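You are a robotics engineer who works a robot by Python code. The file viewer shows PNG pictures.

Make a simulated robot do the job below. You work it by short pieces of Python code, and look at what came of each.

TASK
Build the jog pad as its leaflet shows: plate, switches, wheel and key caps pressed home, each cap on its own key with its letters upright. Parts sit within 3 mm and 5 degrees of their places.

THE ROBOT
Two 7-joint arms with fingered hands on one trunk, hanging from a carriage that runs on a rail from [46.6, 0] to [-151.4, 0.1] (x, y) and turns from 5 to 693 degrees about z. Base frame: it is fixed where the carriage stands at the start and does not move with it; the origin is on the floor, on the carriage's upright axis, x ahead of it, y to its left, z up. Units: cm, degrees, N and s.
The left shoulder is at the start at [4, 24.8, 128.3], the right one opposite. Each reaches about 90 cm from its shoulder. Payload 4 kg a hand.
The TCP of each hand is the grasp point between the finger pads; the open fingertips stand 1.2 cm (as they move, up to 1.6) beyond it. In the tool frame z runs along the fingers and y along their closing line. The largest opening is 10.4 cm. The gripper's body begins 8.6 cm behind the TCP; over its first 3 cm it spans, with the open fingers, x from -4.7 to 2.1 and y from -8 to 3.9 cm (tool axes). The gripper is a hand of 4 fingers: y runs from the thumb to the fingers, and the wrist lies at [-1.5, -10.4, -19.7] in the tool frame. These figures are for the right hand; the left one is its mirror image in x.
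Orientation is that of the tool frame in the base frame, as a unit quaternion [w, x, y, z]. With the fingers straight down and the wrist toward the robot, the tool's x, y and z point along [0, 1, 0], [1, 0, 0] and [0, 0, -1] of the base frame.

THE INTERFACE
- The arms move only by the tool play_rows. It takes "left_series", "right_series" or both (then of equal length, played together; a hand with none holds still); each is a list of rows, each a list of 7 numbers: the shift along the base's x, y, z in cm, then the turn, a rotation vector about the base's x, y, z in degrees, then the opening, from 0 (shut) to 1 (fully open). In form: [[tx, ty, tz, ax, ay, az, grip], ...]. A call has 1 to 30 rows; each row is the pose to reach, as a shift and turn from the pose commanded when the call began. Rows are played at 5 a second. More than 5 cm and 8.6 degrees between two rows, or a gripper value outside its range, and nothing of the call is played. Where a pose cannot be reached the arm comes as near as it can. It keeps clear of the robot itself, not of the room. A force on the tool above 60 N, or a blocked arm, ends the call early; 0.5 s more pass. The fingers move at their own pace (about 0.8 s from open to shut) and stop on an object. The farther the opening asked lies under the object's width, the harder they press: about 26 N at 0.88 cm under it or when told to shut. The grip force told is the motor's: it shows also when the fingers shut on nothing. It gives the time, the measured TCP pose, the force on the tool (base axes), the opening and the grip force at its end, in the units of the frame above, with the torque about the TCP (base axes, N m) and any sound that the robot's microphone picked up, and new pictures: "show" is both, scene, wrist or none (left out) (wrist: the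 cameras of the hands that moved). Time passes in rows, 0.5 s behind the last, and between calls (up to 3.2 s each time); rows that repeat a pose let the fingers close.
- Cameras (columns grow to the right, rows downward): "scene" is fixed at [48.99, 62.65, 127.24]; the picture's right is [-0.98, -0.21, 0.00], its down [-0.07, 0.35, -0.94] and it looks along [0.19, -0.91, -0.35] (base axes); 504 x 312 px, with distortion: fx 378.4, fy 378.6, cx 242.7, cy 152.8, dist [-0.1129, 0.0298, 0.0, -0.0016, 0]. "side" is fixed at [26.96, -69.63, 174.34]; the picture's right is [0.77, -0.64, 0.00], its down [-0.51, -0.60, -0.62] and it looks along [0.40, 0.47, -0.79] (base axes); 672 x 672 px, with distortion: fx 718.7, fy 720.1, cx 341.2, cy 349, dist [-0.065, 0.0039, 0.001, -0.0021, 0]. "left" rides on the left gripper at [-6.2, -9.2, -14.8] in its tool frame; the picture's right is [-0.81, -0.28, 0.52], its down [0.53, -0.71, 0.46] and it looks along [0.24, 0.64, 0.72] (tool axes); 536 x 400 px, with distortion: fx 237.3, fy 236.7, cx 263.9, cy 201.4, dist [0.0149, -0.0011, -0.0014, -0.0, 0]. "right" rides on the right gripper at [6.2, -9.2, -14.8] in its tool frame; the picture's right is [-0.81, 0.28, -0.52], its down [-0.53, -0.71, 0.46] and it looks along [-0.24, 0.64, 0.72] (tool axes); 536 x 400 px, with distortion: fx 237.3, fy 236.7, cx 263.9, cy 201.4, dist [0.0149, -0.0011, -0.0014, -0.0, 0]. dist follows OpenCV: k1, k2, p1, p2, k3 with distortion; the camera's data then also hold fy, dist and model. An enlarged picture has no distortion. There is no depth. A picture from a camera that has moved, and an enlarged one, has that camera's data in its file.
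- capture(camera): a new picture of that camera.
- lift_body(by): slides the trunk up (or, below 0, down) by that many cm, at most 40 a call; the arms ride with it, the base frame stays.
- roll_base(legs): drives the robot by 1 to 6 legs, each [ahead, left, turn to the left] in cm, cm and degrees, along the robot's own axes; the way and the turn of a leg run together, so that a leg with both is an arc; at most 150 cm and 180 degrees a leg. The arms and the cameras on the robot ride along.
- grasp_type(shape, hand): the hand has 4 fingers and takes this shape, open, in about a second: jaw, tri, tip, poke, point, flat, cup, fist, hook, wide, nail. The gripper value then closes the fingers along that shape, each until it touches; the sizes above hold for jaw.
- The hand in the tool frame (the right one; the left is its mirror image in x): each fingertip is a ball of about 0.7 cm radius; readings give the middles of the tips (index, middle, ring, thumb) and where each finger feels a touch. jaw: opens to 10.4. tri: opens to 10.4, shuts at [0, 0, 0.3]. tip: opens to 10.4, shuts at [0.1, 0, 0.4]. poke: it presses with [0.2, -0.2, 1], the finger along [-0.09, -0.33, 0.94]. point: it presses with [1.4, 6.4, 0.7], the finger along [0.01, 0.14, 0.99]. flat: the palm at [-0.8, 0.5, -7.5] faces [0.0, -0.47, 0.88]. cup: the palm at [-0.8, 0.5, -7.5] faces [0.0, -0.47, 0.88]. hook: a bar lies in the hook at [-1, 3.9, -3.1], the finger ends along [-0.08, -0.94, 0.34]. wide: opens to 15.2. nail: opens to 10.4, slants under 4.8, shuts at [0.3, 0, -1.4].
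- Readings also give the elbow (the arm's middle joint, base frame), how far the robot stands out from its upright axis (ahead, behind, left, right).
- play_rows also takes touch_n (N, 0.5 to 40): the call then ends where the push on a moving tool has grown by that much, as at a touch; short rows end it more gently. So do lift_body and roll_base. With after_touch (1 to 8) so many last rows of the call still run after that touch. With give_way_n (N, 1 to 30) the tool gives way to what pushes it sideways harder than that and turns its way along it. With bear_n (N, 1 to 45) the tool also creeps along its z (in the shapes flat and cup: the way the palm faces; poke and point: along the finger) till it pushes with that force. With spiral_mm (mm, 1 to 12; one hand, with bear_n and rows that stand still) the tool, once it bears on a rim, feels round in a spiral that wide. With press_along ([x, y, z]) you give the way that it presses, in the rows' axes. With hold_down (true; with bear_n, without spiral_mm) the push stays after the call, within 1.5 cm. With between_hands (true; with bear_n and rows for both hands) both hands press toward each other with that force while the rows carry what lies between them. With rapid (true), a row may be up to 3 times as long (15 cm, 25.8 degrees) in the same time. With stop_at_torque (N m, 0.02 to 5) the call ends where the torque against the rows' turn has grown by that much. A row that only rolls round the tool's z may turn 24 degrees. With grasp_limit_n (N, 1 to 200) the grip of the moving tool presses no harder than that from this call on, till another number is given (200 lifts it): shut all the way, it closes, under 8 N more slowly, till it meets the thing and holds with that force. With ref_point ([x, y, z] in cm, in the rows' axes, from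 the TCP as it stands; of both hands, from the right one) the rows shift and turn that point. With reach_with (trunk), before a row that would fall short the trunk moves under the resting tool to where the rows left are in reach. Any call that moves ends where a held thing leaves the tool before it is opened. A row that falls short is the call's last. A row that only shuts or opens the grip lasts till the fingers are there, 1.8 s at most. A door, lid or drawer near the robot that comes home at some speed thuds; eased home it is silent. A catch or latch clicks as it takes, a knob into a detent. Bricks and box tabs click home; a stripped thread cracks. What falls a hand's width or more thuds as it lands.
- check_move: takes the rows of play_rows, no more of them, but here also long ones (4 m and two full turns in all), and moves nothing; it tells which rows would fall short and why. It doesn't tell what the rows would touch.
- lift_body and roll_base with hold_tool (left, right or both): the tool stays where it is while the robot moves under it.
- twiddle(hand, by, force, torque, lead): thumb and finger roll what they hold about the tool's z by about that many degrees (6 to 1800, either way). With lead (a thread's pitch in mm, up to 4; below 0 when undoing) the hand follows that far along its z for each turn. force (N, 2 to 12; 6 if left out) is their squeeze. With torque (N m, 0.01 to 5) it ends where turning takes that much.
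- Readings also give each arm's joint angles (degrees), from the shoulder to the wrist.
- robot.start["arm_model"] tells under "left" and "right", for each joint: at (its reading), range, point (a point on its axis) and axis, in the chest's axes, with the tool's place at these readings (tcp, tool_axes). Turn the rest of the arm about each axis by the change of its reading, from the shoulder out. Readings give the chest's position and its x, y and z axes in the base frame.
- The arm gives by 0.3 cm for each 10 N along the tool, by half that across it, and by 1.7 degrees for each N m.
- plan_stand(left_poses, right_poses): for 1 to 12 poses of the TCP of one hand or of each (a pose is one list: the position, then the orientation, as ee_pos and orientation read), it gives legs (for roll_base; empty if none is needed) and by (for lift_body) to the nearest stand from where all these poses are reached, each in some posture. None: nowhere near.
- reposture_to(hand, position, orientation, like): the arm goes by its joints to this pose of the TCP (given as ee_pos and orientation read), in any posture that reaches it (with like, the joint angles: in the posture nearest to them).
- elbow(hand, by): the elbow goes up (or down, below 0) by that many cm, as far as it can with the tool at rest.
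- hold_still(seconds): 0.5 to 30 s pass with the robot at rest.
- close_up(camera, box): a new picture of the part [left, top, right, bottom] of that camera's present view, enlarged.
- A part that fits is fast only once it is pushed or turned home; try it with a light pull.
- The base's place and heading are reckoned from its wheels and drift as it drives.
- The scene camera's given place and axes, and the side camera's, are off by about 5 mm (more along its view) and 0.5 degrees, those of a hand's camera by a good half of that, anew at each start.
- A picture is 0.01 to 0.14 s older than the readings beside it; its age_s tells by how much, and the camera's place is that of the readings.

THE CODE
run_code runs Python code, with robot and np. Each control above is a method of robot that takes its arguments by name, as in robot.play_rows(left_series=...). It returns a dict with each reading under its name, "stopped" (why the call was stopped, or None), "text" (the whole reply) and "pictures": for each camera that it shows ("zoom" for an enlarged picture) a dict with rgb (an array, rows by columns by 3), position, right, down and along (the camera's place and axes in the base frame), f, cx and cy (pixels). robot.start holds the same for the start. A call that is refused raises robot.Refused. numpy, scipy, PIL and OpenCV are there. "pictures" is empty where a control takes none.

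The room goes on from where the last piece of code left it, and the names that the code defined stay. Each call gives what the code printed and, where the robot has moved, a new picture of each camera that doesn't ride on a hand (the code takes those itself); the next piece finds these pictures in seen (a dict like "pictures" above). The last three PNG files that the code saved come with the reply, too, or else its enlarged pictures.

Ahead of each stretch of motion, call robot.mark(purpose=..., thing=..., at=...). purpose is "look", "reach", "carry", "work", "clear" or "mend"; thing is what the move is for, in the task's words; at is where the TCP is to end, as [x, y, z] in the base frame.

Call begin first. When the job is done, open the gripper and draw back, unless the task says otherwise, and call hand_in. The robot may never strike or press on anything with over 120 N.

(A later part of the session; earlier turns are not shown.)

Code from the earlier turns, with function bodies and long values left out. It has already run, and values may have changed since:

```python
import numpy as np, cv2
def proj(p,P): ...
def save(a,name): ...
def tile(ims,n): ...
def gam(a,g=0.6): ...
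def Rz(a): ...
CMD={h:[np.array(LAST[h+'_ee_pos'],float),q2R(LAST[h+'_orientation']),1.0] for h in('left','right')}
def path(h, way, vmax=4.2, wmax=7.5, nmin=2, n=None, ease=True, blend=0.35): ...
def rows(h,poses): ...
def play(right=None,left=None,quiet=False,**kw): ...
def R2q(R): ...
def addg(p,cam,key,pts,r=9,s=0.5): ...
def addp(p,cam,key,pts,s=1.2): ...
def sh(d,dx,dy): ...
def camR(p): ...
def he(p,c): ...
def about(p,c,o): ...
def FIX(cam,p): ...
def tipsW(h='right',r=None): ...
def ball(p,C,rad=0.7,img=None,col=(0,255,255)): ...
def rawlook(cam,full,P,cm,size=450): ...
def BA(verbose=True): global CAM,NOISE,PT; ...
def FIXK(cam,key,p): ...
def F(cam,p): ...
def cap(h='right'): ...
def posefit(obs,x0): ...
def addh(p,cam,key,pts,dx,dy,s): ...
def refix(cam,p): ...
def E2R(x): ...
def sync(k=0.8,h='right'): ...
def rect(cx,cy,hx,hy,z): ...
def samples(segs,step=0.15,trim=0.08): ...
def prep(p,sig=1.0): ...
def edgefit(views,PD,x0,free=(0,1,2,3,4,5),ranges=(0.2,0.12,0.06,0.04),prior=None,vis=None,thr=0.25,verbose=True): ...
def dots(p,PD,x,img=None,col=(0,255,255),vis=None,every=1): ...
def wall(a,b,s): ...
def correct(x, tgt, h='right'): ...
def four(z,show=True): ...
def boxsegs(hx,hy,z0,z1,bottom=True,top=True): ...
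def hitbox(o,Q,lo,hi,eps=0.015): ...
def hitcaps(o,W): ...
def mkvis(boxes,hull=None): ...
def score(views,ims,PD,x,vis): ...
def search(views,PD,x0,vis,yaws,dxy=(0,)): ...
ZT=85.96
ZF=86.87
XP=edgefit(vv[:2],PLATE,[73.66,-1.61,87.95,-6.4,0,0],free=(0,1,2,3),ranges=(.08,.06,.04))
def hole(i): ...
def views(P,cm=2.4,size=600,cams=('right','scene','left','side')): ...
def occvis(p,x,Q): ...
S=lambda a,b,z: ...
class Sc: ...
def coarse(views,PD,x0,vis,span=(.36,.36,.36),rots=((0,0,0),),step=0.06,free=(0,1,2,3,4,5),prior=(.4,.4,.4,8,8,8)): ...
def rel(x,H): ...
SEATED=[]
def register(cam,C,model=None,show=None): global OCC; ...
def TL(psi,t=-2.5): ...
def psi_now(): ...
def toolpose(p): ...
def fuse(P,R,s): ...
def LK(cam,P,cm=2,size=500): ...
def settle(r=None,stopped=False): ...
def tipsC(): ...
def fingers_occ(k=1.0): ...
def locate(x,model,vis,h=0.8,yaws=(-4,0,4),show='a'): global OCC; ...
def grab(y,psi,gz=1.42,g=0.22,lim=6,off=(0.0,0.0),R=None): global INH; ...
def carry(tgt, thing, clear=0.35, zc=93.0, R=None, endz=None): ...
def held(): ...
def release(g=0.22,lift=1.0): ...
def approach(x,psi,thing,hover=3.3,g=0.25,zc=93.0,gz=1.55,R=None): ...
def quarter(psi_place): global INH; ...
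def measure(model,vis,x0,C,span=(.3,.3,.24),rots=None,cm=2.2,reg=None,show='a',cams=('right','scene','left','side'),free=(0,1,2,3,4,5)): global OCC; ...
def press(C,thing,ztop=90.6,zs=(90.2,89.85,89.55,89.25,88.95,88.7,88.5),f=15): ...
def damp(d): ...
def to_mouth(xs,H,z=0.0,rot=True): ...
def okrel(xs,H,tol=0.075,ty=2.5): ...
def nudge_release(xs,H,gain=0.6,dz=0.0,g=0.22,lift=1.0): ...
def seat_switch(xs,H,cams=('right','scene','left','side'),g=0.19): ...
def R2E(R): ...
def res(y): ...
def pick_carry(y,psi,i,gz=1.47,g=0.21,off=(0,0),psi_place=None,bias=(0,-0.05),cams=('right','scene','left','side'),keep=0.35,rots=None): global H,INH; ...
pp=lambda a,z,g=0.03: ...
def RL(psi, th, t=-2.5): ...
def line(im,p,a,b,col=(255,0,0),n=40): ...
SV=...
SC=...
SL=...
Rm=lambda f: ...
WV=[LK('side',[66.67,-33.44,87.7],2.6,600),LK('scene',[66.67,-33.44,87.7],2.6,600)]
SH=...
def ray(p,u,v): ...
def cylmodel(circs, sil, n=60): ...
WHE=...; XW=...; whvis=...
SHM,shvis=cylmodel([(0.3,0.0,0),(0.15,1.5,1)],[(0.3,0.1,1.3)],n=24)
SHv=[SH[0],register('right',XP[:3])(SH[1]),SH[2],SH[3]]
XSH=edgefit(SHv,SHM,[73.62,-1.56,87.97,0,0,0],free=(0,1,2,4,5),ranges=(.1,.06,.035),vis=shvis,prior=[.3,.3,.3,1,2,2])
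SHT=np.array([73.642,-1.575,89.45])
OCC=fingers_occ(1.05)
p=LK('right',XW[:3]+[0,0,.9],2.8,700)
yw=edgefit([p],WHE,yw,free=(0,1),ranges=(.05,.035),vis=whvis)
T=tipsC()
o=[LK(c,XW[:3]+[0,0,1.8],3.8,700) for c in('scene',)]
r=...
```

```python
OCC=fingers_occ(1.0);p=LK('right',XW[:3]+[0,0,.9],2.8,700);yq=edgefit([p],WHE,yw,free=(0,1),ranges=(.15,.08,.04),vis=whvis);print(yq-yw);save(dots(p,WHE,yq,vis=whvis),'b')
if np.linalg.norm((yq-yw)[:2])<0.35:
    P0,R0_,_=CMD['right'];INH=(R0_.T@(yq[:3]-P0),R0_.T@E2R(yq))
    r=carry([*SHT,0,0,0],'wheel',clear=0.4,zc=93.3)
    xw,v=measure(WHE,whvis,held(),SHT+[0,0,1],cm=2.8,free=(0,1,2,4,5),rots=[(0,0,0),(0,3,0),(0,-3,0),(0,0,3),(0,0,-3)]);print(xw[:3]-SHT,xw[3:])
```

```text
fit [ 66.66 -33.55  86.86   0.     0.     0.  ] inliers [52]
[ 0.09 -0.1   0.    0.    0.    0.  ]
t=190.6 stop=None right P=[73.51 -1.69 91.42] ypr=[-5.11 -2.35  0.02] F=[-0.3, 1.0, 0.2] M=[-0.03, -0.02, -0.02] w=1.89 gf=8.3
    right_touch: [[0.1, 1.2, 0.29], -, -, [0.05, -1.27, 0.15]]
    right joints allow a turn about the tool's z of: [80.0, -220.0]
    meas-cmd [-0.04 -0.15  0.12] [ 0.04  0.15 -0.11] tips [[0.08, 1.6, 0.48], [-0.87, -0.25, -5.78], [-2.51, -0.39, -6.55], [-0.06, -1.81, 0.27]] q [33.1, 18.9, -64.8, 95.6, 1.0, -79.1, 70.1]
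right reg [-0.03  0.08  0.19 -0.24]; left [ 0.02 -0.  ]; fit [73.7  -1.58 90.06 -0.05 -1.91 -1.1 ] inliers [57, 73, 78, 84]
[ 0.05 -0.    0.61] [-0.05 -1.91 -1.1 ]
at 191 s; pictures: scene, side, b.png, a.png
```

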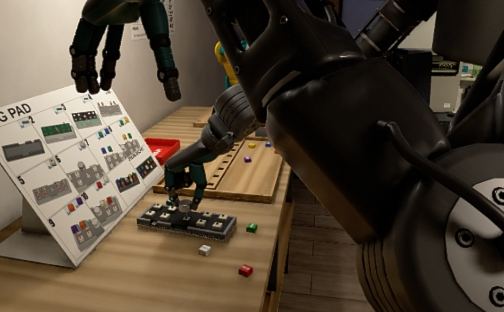

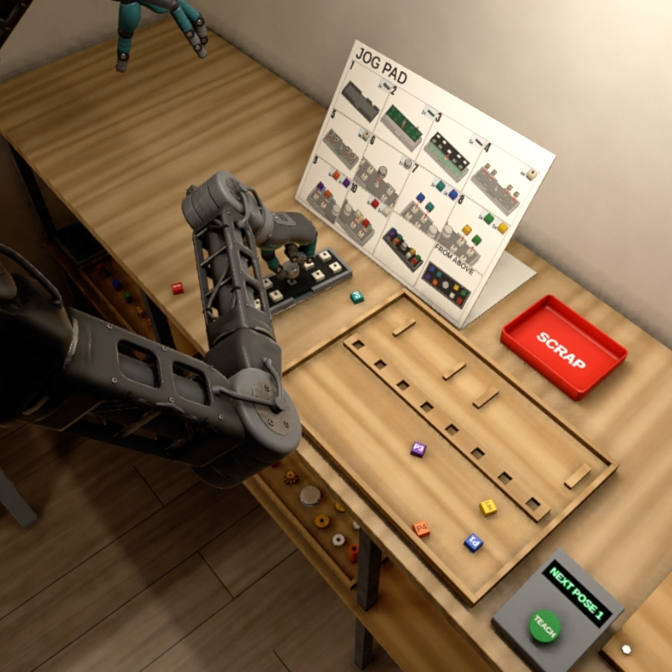

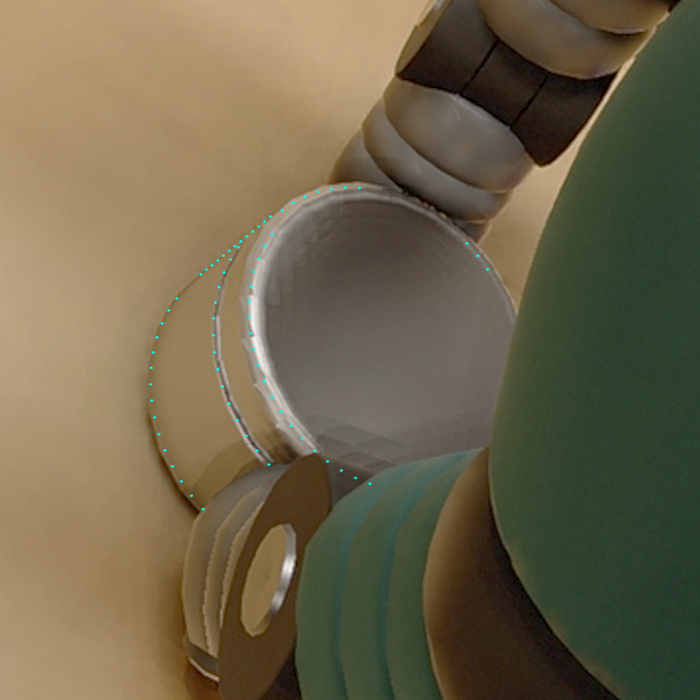

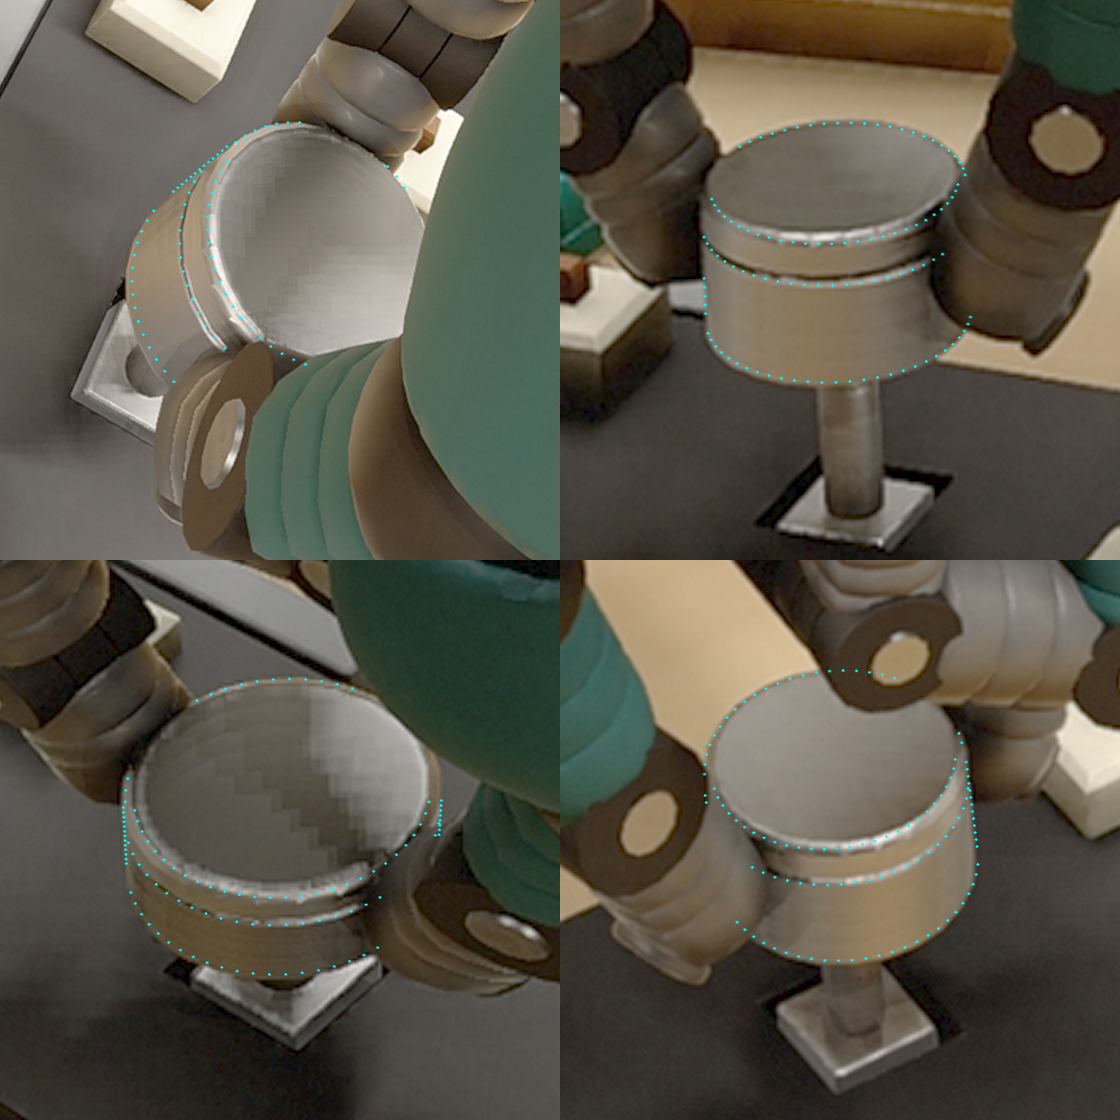

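```python
t2=np.array([xw[0]-0.035,xw[1],xw[2]-0.3,xw[3],0,0]);Pt,Rt=correct(xw,t2)
robot.mark(purpose='work',thing='wheel',at=[float(Pt[0]),float(Pt[1]),float(Pt[2]-1.4)])
r=play([(Pt-[0,0,z],Rt,0.0) for z in(0,.25,.5,.75,1.0,1.25,1.5,1.75,2.0)],touch_n=9);settle(stopped=True)
x0=np.array([*SHT[:2],xw[2]-(91.42-r['right_ee_pos'][2]),0,0,0]) if 'right_ee_pos' in r else np.array([*SHT[:2],CMD['right'][0][2]-1.43,0,0,0])
xw,v=measure(WHE,whvis,x0,SHT+[0,0,0],cm=2.8,free=(0,1,2,4,5),span=(.18,.18,.42),rots=[(0,0,0),(0,3,0),(0,-3,0),(0,0,3),(0,0,-3)]);print(xw[:3]-SHT,xw[3:])
```

```text
t=192.7 stop=None right P=[73.45 -1.5  89.42] ypr=[-4.95 -0.54  0.75] F=[-2.2, -0.8, 7.7] M=[-0.04, 0.04, -0.05] w=1.94 gf=8.2
    right_touch: [[0.14, 1.08, 0.32], -, -, [-0.09, -1.36, 0.31]]
    right joints allow a turn about the tool's z of: [100.0, -170.0]
    heard: snap
    meas-cmd [-0.07  0.02  0.21] [-0.2  -0.09  0.11] tips [[0.08, 1.6, 0.48], [-0.87, -0.25, -5.78], [-2.51, -0.39, -6.55], [-0.06, -1.81, 0.27]] q [32.2, 18.4, -64.5, 92.6, 1.9, -76.1, 69.7]
right reg [0.08 0.1  0.06 0.02]; left [0.03 0.01]; fit [73.61 -1.55 88.44  0.    1.11 -1.83] inliers [54, 75, 81, 92]
[-0.03  0.02 -1.01] [ 0.    1.11 -1.83]
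at 193 s; pictures: scene, side, a.png
```

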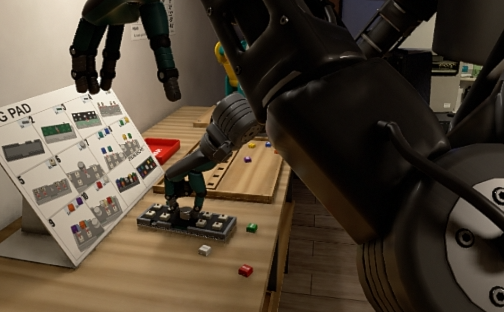

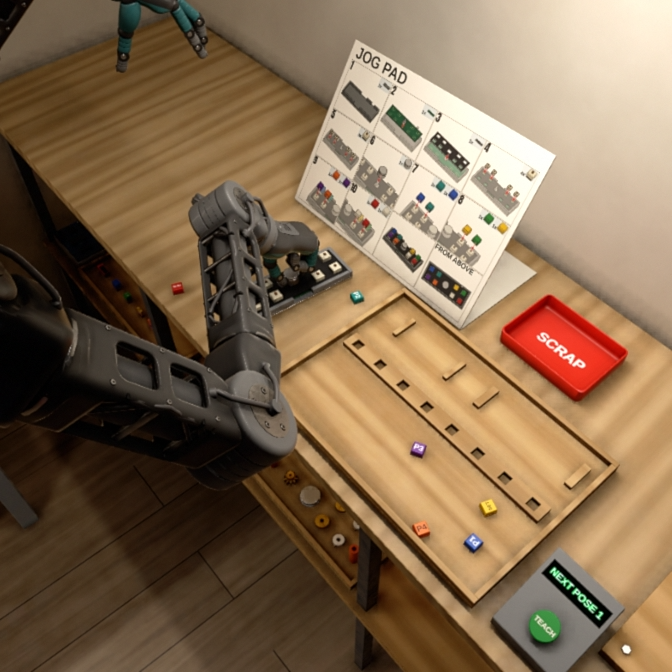

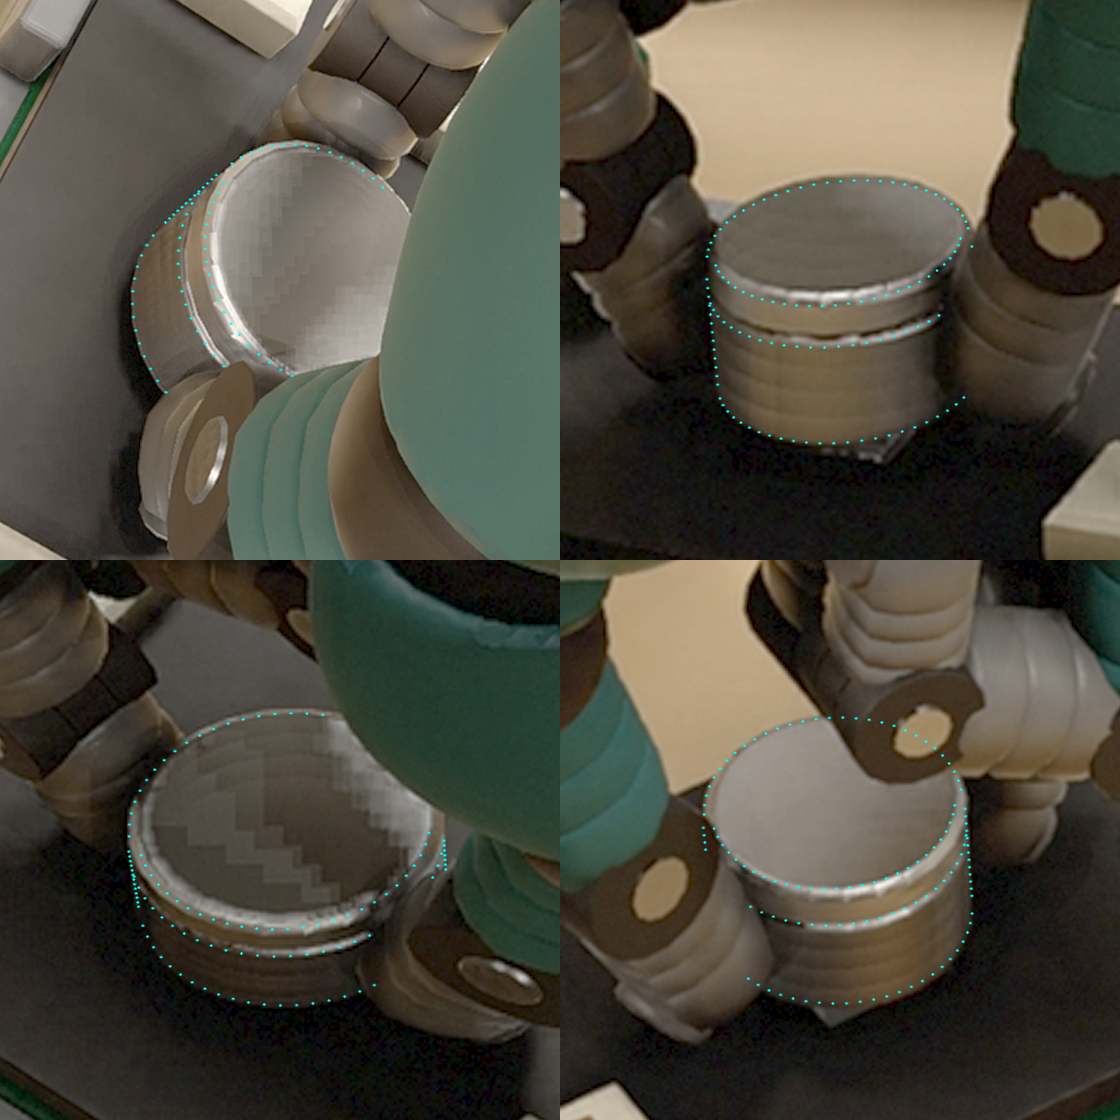

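```python
XWH=xw.copy()
def capmodel(hb=0.9,ht=0.78,zg=0.35,zs=0.72,zt=1.03):
    segs=rect(0,0,hb,hb,0.01)+rect(0,0,hb,hb,zg)+rect(0,0,ht,ht,zt)
    for a in(1,-1):
        for b in(1,-1): segs+=[(np.array([a*hb,b*hb,0]),np.array([a*hb,b*hb,zs])),(np.array([a*hb,b*hb,zs]),np.array([a*ht,b*ht,zt]))]
    return samples(segs,0.08,0.06),mkvis([((-hb+.01,-hb+.01,0.02),(hb-.01,hb-.01,zs)),((-ht+.01,-ht+.01,zs),(ht-.01,ht-.01,zt-.01))])
CPE,cpvis=capmodel()
C0s=dict(P1=(63.65,-52.3,ZF,90),P2=(79.7,-10.8,ZT,-90),SET=(68.65,-50,ZF,75),RUN=(60,-3.6,ZT,-100),P3=(67.65,-37.7,ZF,-50),P4=(59.75,-46.7,ZF,-22),HOME=(67.2,6.55,ZT,-18),STOP=(58.2,10,ZT,-30))
for k in('P1','SET','P3','P4'):
    SV[k]=LK('side',[*C0s[k][:2],ZF+.6],2.4,560);SC[k]=LK('scene',[*C0s[k][:2],ZF+.6],2.4,560)
OCC=[];CAPS={};ims=[]
for k,c in C0s.items():
    x=coarse([SV[k]],CPE,[*c,0,0],cpvis,(.6,.6,0),[(a,0,0) for a in(-15,-10,-5,0,5,10,15)],free=(0,1,3),prior=(1,1,1,30,8,8))
    vs=[SV[k]]+([SC[k]] if k in('RUN','HOME','STOP','P2') else [])
    print(k,end=' ');x=edgefit(vs,CPE,x,free=(0,1,3),ranges=(.08,.05,.035),vis=cpvis);CAPS[k]=x
    im=dots(SV[k],CPE,x,vis=cpvis);a,b=proj(SV[k],np.array([[0,0,1.03],[0,1.5,1.03]])@E2R(x).T+x[:3]);cv2.arrowedLine(im,tuple(int(t) for t in a),tuple(int(t) for t in b),(255,0,255),1,cv2.LINE_AA)
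    ims.append(cv2.resize(im,(450,450),interpolation=cv2.INTER_AREA))
save(tile(ims,4),'a');save(tile([dots(d[k],CPE,CAPS[k],vis=cpvis) for d,k in((SC,'RUN'),(SC,'HOME'),(SC,'STOP'),(SL,'P2'),(SL,'HOME'),(SC,'P1'))],3),'b')
```

```text
P1 fit [ 63.53 -51.99  86.87  92.75   0.     0.  ] inliers [203]
P2 fit [  80.34  -10.16   85.96 -105.79    0.      0.  ] inliers [209, 175]
SET fit [ 68.53 -49.91  86.87  69.41   0.     0.  ] inliers [197]
RUN fit [  60.35   -2.84   85.96 -100.02    0.      0.  ] inliers [204, 202]
P3 fit [ 67.66 -37.63  86.87 -63.32   0.     0.  ] inliers [211]
P4 fit [ 59.75 -46.35  86.87 -21.33   0.     0.  ] inliers [161]
HOME fit [ 67.38   6.51  85.96 -18.96   0.     0.  ] inliers [187, 186]
STOP fit [ 58.85  10.4   85.96 -23.2    0.     0.  ] inliers [144, 77]
at 193 s; pictures: a.png, b.png
```

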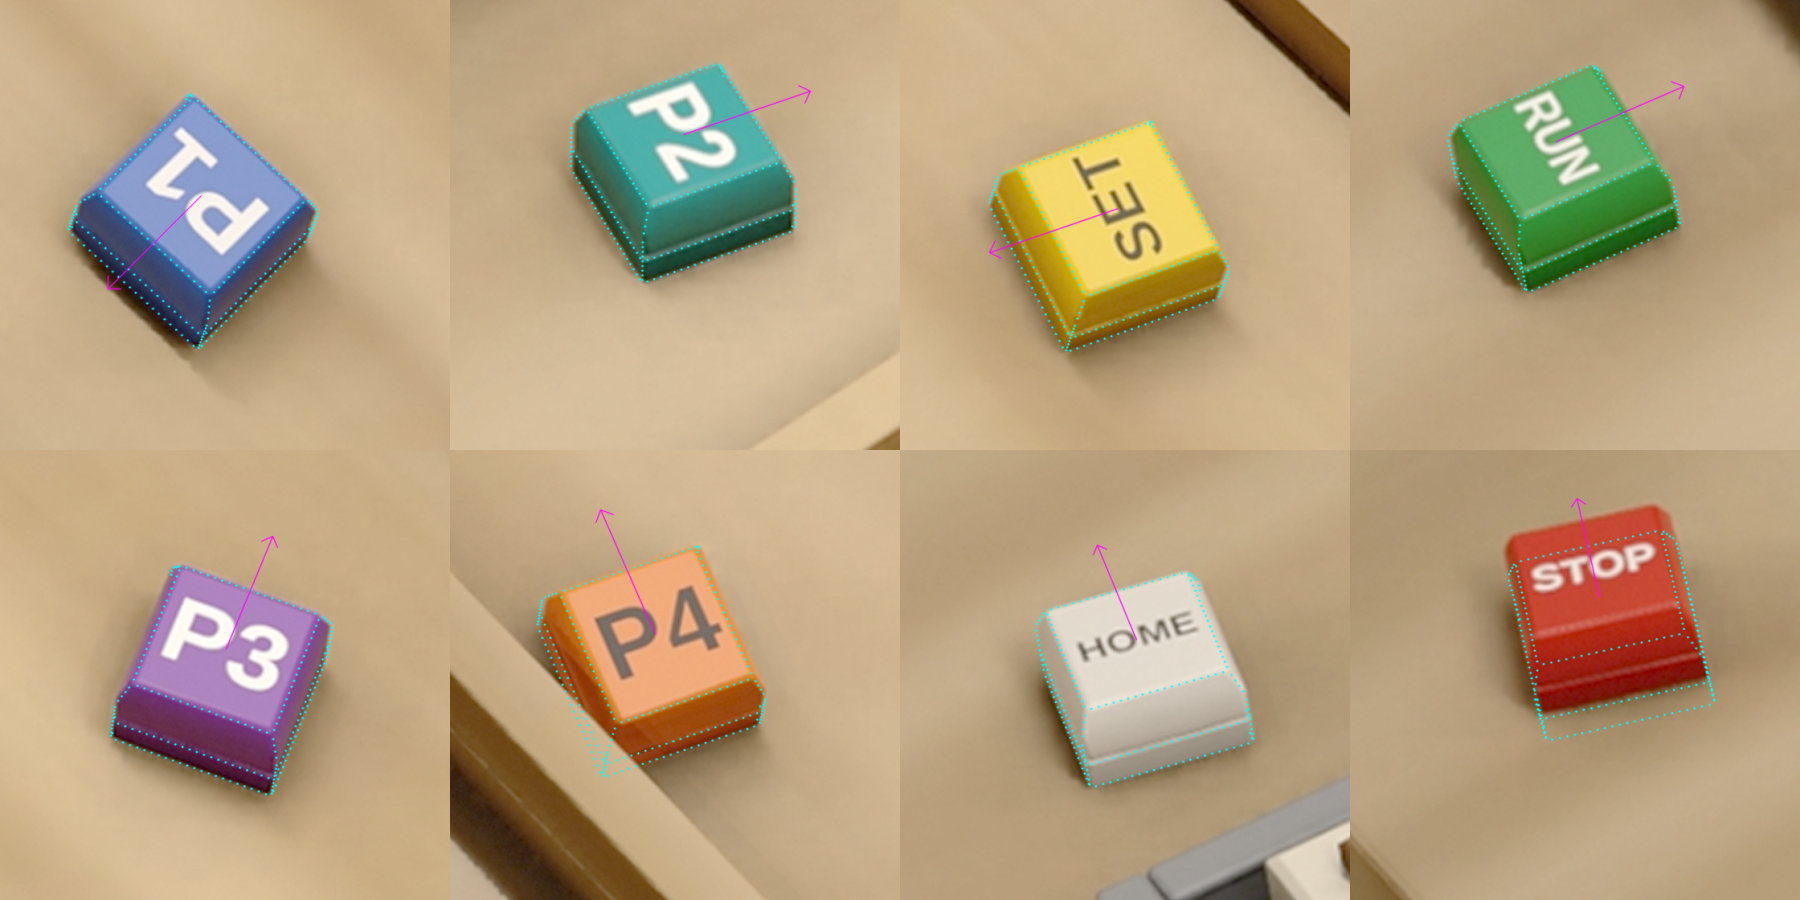

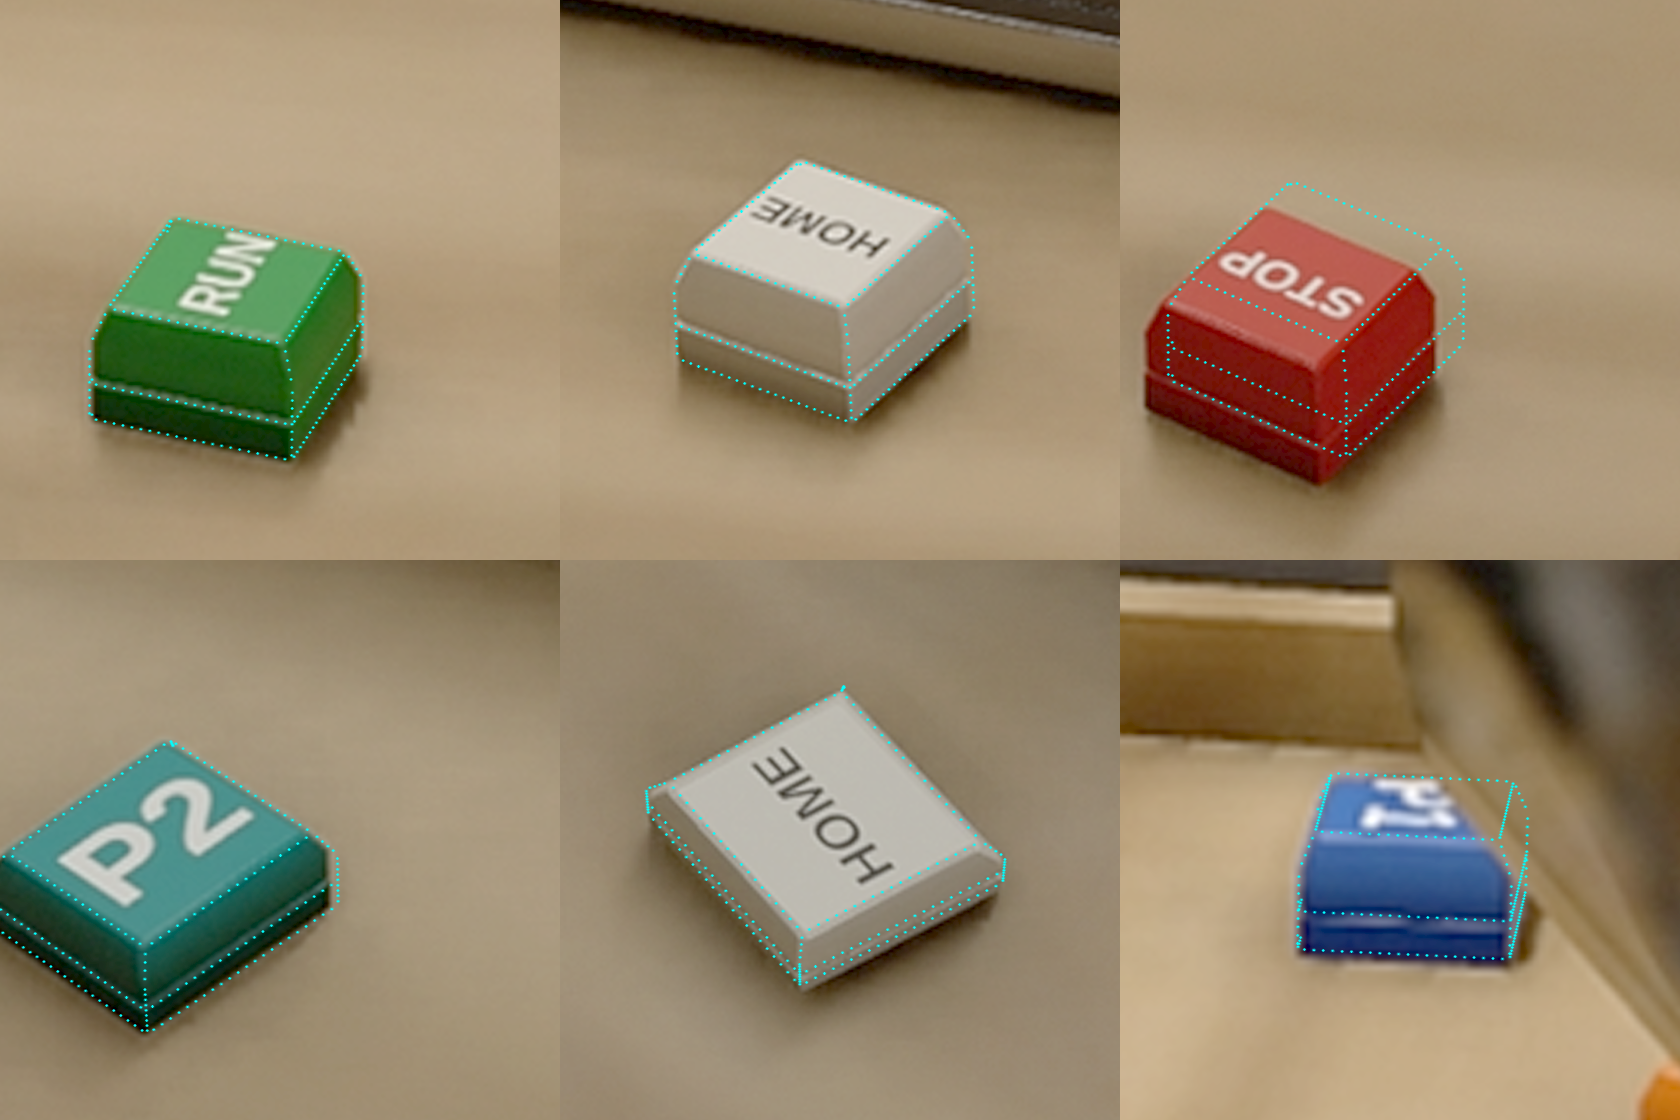

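```python
x=coarse([SV['STOP'],SC['STOP']],CPE,[59.05,10.85,ZT,-24,0,0],cpvis,(.3,.3,0),[(a,0,0) for a in(-3,0,3)],free=(0,1,3))
CAPS['STOP']=edgefit([SV['STOP'],SC['STOP']],CPE,x,free=(0,1,3),ranges=(.05,.035),vis=cpvis)
KEY=dict(P1=0,P2=1,SET=2,RUN=3,P3=4,P4=5,HOME=6,STOP=7)
def seq(k,psi):
    c=CAPS[k];H=hole(KEY[k]);p2=psi+XP[3]-c[3];P0,R0_,_=CMD['right']
    return [(P0+[0,0,4],R0_,.3),(c[:3]+[0,0,5],TL(psi),.3),(c[:3]+[0,0,1.3],TL(psi),.3),(c[:3]+[0,0,5],TL(psi),.3),(H+[0,0,5],TL(p2),.3),(H+[0,0,2],TL(p2),.3)]
for k,psi in(('P1',92.75),('P1',2.75),('P2',-15.8),('P2',-105.8),('SET',69.4),('SET',-20.6),('RUN',-10),('RUN',-100),('P3',26.7),('P3',-63.3),('P4',75),('P4',-105),('HOME',-19),('STOP',-24)):
    a={'right_series':rows('right',seq(k,psi))};t=robot.check_move(**a)['text'];print(k,psi,'|',' / '.join(l for l in t.split('\n') if 'fingertips' not in l)[:500])
```

```text
fit [ 59.    10.77  85.96 -23.45   0.     0.  ] inliers [240, 188]
P1 92.75 | every row is in reach
P1 2.75 | every row is in reach
P2 -15.8 | every row is in reach
P2 -105.8 | right hand would fall short: row 3 (row 3: the arm is stretched; short by 1.3 cm and 0.0 degrees; another posture of the arm reaches the last pose; with reach_with the robot looks for a place from which the rows are in reach)
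SET 69.4 | every row is in reach
SET -20.6 | right hand would fall short: row 6 (row 6: joint 2 at its end (1 is at the shoulder); short by 0.8 cm and 0.0 degrees; the last pose is in reach with the trunk moved by -5.0 cm; with reach_with the robot looks for a place from which the rows are in reach)
RUN -10 | every row is in reach
RUN -100 | right hand would fall short: row 2, 3, 4, 5 (row 2: joint 6, 7 at its end (1 is at the shoulder); short by 1.6 cm and 11.0 degrees; another posture of the arm reaches the last pose; with reach_with the robot looks for a place from which the rows are in reach)
P3 26.7 | every row is in reach
P3 -63.3 | every row is in reach
P4 75 | every row is in reach
P4 -105 | every row is in reach
HOME -19 | every row is in reach
STOP -24 | every row is in reach
at 193 s; pictures: scene, side
```

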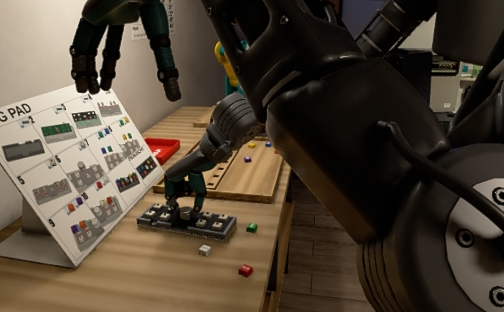

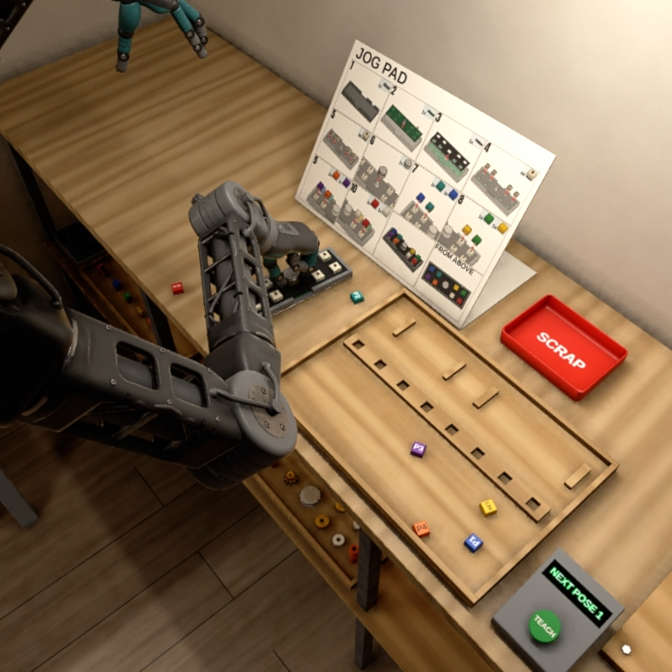

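```python
SEATED.append((np.array([*SHT[:2],88.44-0.5,0,0,0]),1.5))
def leave_to(x,psi,thing,g_open,g=0.25,hover=2.9,zc=93.3,gz=1.3,up=2.2,pre=None,vmax=4.2):
    # open (if g_open), lift clear and fly on to hover over x in one flowing call
    robot.mark(purpose='reach',thing=thing,at=[float(x[0]),float(x[1]),float(x[2]+gz)])
    P0,R0_,g0=CMD['right'];R=TL(psi);Pg=np.array(x[:3])+[0,0,hover];d=Pg-P0;d[2]=0;u=d/np.linalg.norm(d);k=min(3,np.linalg.norm(d)/4)
    head=[];Ps=P0
    if g_open is not None:
        head=[(P0+[0,0,0.12],R0_,g_open-0.04),(P0+[0,0,0.2],R0_,g_open)];Ps=P0+[0,0,0.2];CMD['right']=[Ps,R0_,g_open]
    a=np.r_[(P0+u*k*0.5)[:2],max(zc-0.3,P0[2]+up+0.4)];b=np.r_[(Pg-u*k)[:2],max(zc-1,Pg[2]+1.5)]
    ps=path('right',[(Ps+[0,0,up-.4],None,None),(a,None,None),(b,R,g),(Pg,R,g)],vmax=vmax);CMD['right']=[P0,R0_,g0]
    ps=head+ps;print('rows',len(ps));r=play(ps);settle();return r
def locate_cap(k,cams=('scene','side')):
    global OCC
    x=CAPS[k];OCC=fingers_occ(1.05);v=[LK('right',x[:3]+[0,0,.6],2.4,560)]
    y=coarse(v,CPE,x,cpvis,(.42,.42,0),[(0,0,0)],free=(0,1,3));y=edgefit(v,CPE,y,free=(0,1,3),ranges=(.05,.035),vis=cpvis);print('seen - map',(y-x)[:4],'cmd',CMD['right'][0])
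    T=tipsC();save(tile([dots(v[0],CPE,y,vis=cpvis)]+[ball(p,T[3],.75,ball(p,T[0])) for p in [LK(c,x[:3]+[0,0,1.5],3.6,560) for c in cams]],3),'a')
    return y
r=leave_to(CAPS['P1'],92.75,'blue key cap P1',0.31)
y=locate_cap('P1')
```

```text
rows 19
t=197.5 stop=None right P=[ 63.38 -52.07  89.32] ypr=[92.41 -2.17 -0.16] F=[-0.3, -0.3, -0.6] M=[0.01, 0.0, -0.02] w=2.66 gf=0.0
    right joints allow a turn about the tool's z of: [70.0, -70.0]
    meas-cmd [-0.15 -0.08 -0.45] [-0.32 -0.17 -0.35] tips [[0.03, 2.06, 0.35], [-0.93, -0.41, -4.76], [-2.45, -0.6, -5.61], [-0.02, -2.18, 0.3]] q [35.2, 67.7, -60.5, 59.0, 124.2, -76.6, -119.4]
fit [ 63.78 -51.72  86.87  92.3    0.     0.  ] inliers [142]
seen - map [ 0.25  0.27  0.   -0.45] cmd [ 63.51 -52.03  89.5 ]
at 198 s; pictures: scene, side, a.png
```

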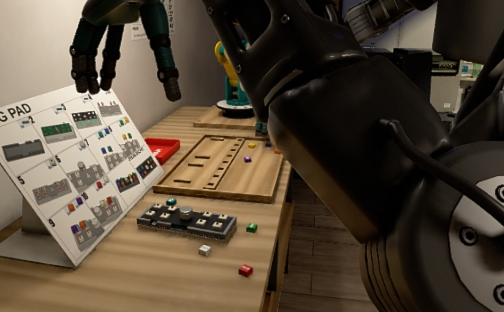

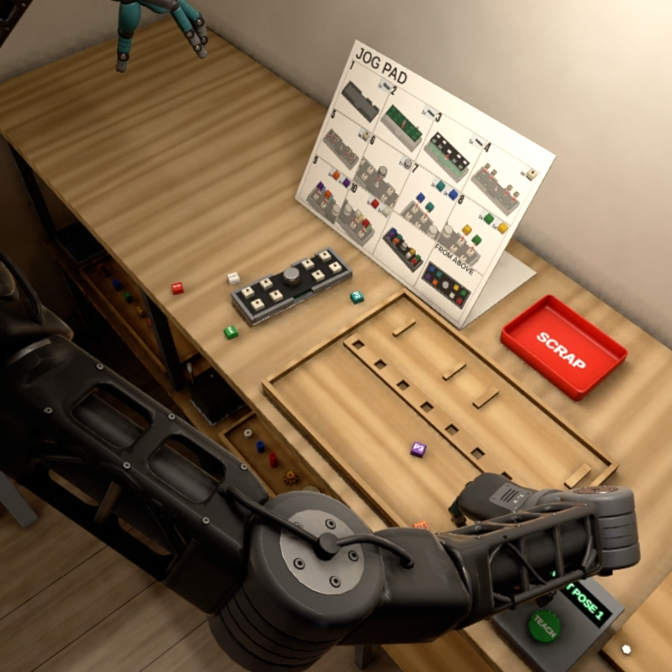

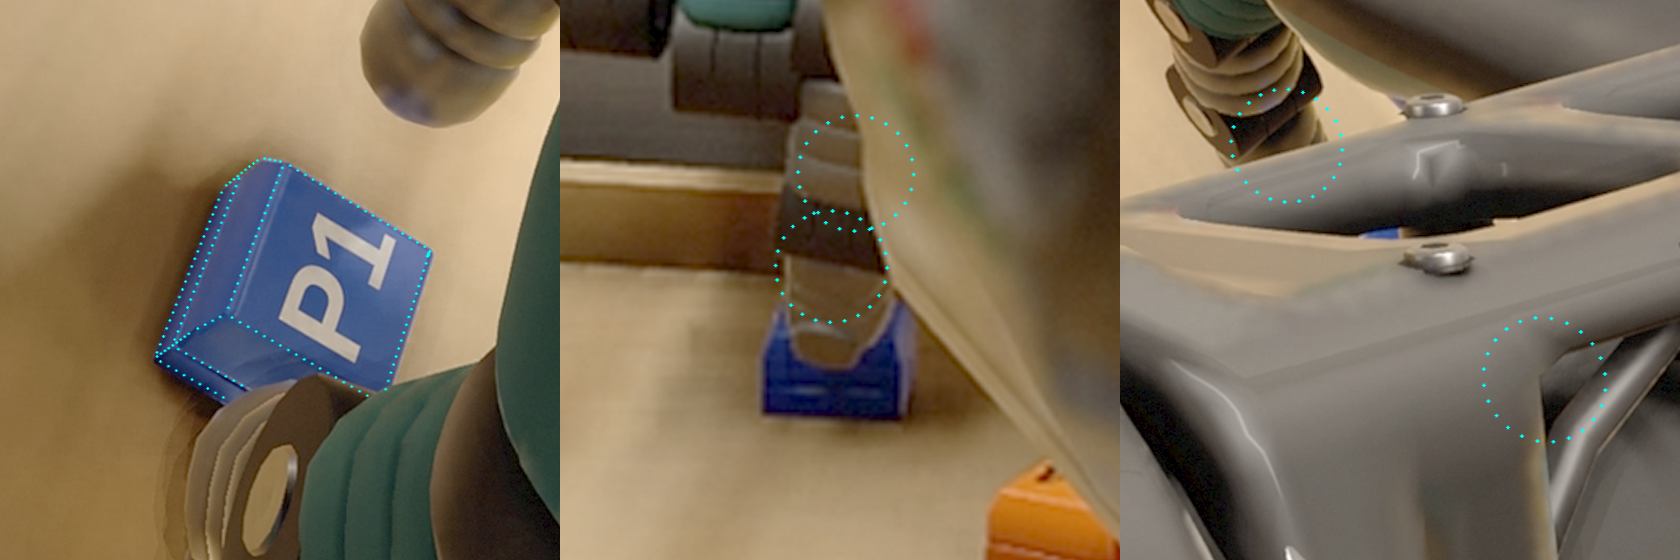

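```python
def reg_caps(keys,apply=True,sz=0.25):
    global OCC
    OCC=fingers_occ(1.1);A=[];b=[];ims=[]
    for k in keys:
        x=CAPS[k]
        try:p=LK('right',x[:3]+[0,0,.6],2.2,440)
        except Exception as e: print(k,e);continue
        y=coarse([p],CPE,x,cpvis,(.6,.6,0),[(0,0,0)],free=(0,1),prior=(1,1,1,8,8,8));print(k,end=' ');y=edgefit([p],CPE,y,free=(0,1),ranges=(.05,.035),vis=cpvis)
        d=y[:3]+[0,0,.7]-p['position'];s=d[:2]/d[2];ims.append(dots(p,CPE,y,vis=cpvis))
        for j in(0,1):
            row=np.zeros(3);row[j]=1;row[2]=-s[j];A.append(row/0.03);b.append((x-y)[j]/0.03)
    A.append([0,0,1/sz]);b.append(0)
    A=np.array(A);b=np.array(b);dl=np.linalg.lstsq(A,b,rcond=None)[0];print('hand offset',dl,'res',np.round((A@dl-b)*.03,2))
    if apply:CMD['right'][0]=CMD['right'][0]+dl
    save(tile(ims,4),'b');return dl
print(CMD['right'][0]);dl=reg_caps(['P1','P4'],apply=False)
save(gam(cap('right')['rgb'],.6),'a')
```

```text
[ 63.51 -52.03  89.5 ]
P1 fit [ 63.78 -51.72  86.87  92.75   0.     0.  ] inliers [134]
P4 fit [ 59.93 -45.99  86.87 -21.33   0.     0.  ] inliers [150]
hand offset [-0.17 -0.14 -0.22] res [ 0.01 -0.   -0.01  0.   -0.03]
at 198 s; pictures: b.png, a.png
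```

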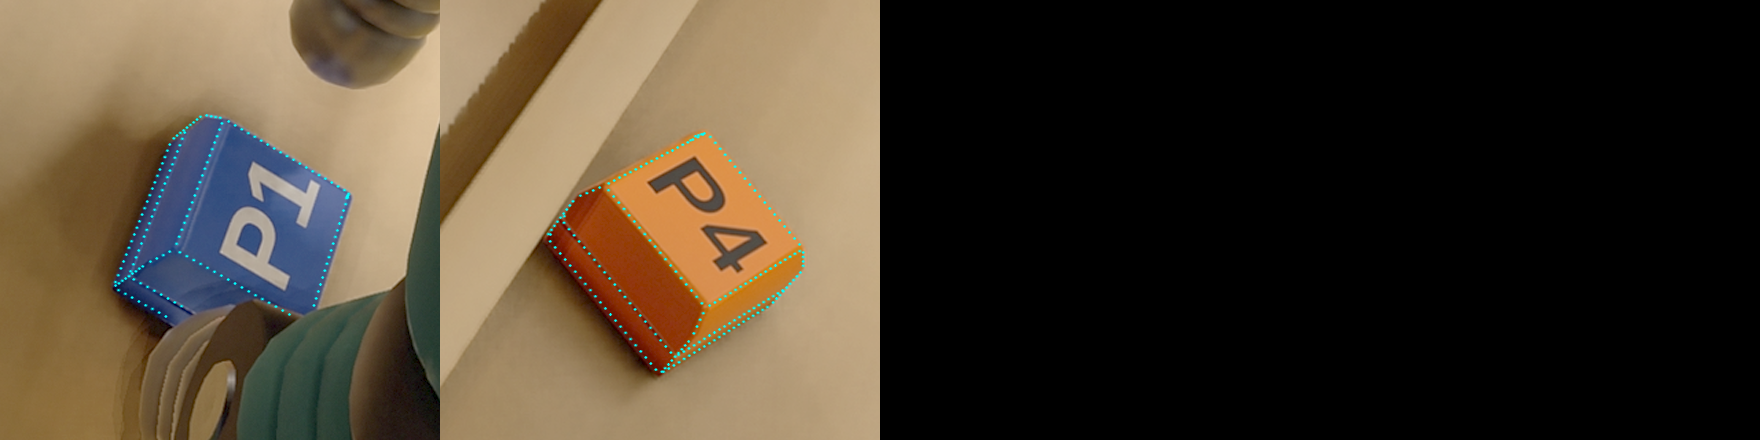

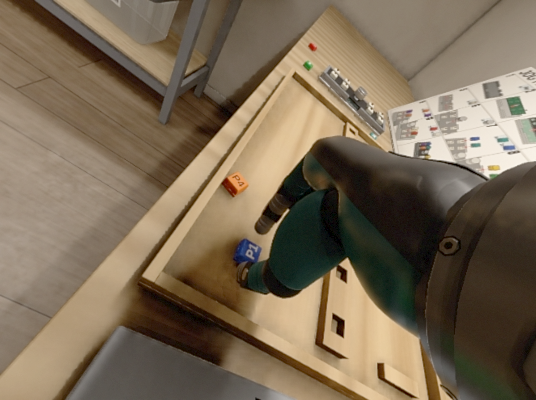

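```python
CMD['right'][0]=CMD['right'][0]+dl
def down_to(y,psi,g=0.24,gz=1.25,off=(0.0,0.0),f=2.0,R=None):
    R=TL(psi) if R is None else R
    Pg=np.array(y[:3])+[0,0,gz]-Rz(psi)@np.array([off[0],0.06+off[1],0]);P0=CMD['right'][0]
    ps=path('right',[(np.r_[Pg[:2],min(P0[2]-0.2,Pg[2]+1.0)],R,g),(Pg+[0,0,.3],R,g)],vmax=0.8,ease=False)+[(Pg+[0,0,z],R,g) for z in(.15,0.0)]
    r=play(ps,touch_n=f)
    if r['stopped']: print('touch; cmd',Pg,'meas',CMD['right'][0]);CMD['right'][0][:2]=Pg[:2];CMD['right'][1]=R
    return r
r=down_to(CAPS['P1'],92.75)
OCC=fingers_occ(1.0);x=CAPS['P1'];v=views(x[:3]+[0,0,.8],2.6,600,('right','scene'))
y=coarse(v[:1],CPE,x,cpvis,(.42,.42,0),[(0,0,0)],free=(0,1,3));print(y-x,(y[:3]-CMD['right'][0])@CMD['right'][1])
T=tipsC();save(tile([ball(p,T[3],.75,ball(p,T[0],.7,dots(p,CPE,y,vis=cpvis))) for p in v],2),'a')
```

```text
t=199.0 stop=stopped in row 4 (right hand): the force on the tool changed by as much as was asked; the commanded pose now lies on the row's line, as far along as the tool got right P=[ 63.74 -51.92  88.2 ] ypr=[92.87 -2.17 -0.17] F=[-1.0, -0.6, 0.9] M=[-0.02, 0.0, -0.04] w=2.55 gf=0.0
    right_touch: [-, -, -, [0.38, -2.4, 1.22]]
    right joints allow a turn about the tool's z of: [70.0, -70.0]
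    stopped in row 4 (right hand): the force on the tool changed by as much as was asked; the commanded pose now lies on the row's line, as far along as the tool got
    meas-cmd [0.15 0.07 0.08] [-0.32 -0.18  0.11] tips [[0.0, 2.02, 0.43], [-0.93, -0.41, -4.76], [-2.45, -0.6, -5.61], [-0.01, -2.03, 0.26]] q [35.5, 65.7, -60.6, 56.6, 123.2, -76.9, -120.4]
touch; cmd [ 63.59 -51.99  88.12] meas [ 63.74 -51.92  88.2 ]
[-0.09 -0.09  0.   -1.02  0.    0.  ] [ 0.15 -0.14  1.33]
at 199 s; pictures: scene, side, a.png
```

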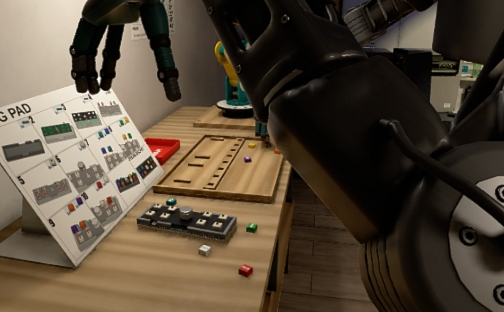

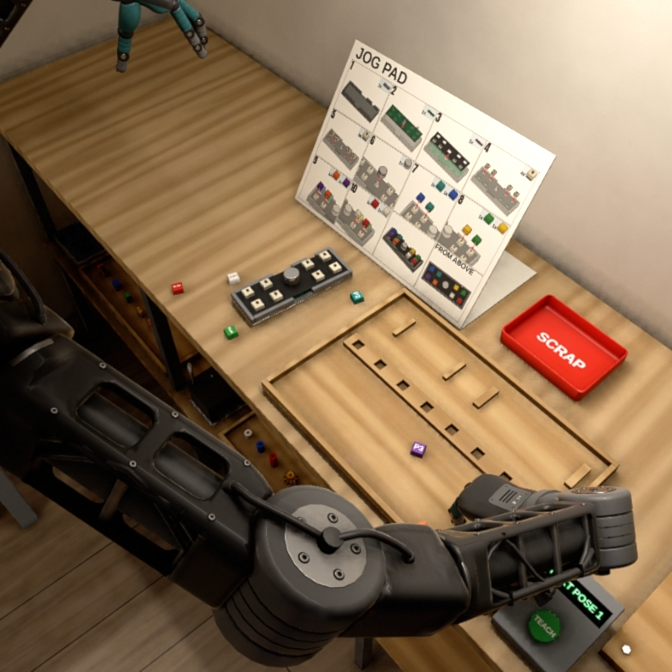

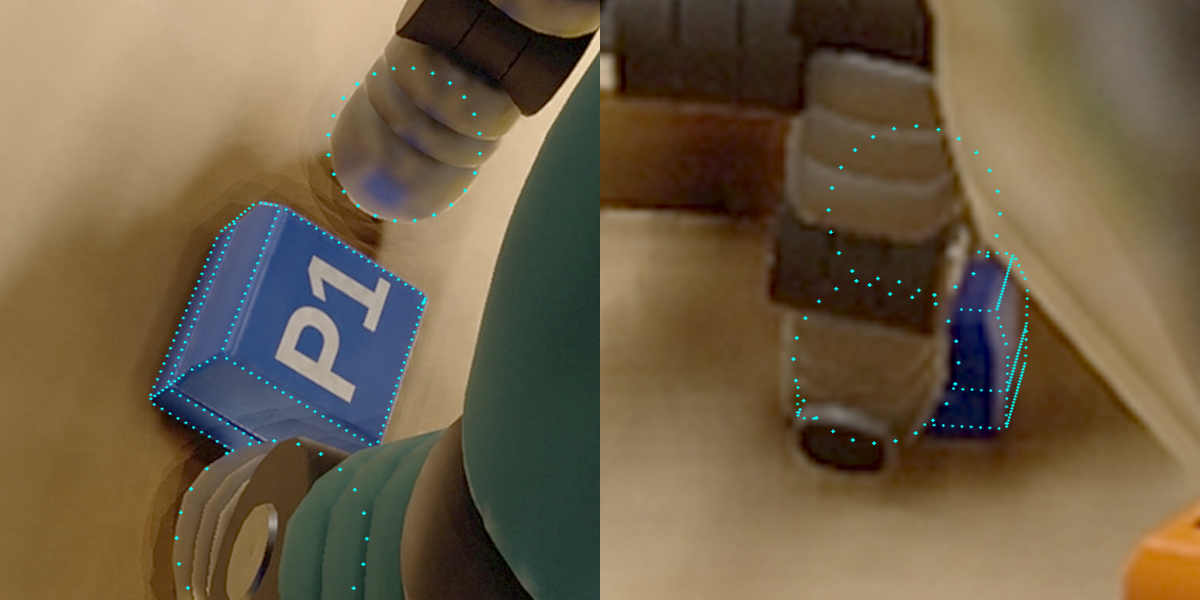

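```python
P0,R0_,_=CMD['right']
r=play([(P0,R0_,0.0)],grasp_limit_n=6)
OCC=fingers_occ(1.0);p=LK('right',y[:3]+[0,0,.8],2.2,700)
y1=coarse([p],CPE,y,cpvis,(.24,.24,0),[(0,0,0)],free=(0,1,3));y1=edgefit([p],CPE,y1,ranges=(.05,.035),vis=cpvis,prior=[.2,.2,.03,5,5,5]);print(y1-y)
INH=(R0_.T@(y1[:3]-P0),R0_.T@E2R(y1));print(INH[0]);save(dots(p,CPE,y1,vis=cpvis),'a')
```

```text
t=200.4 stop=None right P=[ 63.75 -51.92  88.22] ypr=[92.87 -2.17 -0.17] F=[0.7, 0.3, 1.4] M=[-0.03, 0.01, 0.04] w=1.4 gf=6.3
    left_mean force: [-0.03, 0.16, -0.04]
    right_mean force: [-0.1, 0.03, 0.78]
    right_touch: [[0.07, 0.79, 0.59], -, -, [0.04, -1.08, 0.51]]
    right joints allow a turn about the tool's z of: [70.0, -70.0]
    meas-cmd [0.16 0.07 0.02] [-0.32 -0.18  0.11] tips [[0.12, 1.28, 0.43], [-0.88, -0.31, -5.24], [-2.51, -0.72, -6.17], [0.0, -1.54, 0.37]] q [35.5, 65.7, -60.5, 56.6, 123.3, -76.9, -120.4]
fit [ 63.42 -52.06  86.87  93.17   2.29  -0.28] inliers [137]
[-0.02  0.02  0.    1.44  2.29 -0.28]
[ 0.18 -0.12  1.32]
at 200 s; pictures: scene, side, a.png
```

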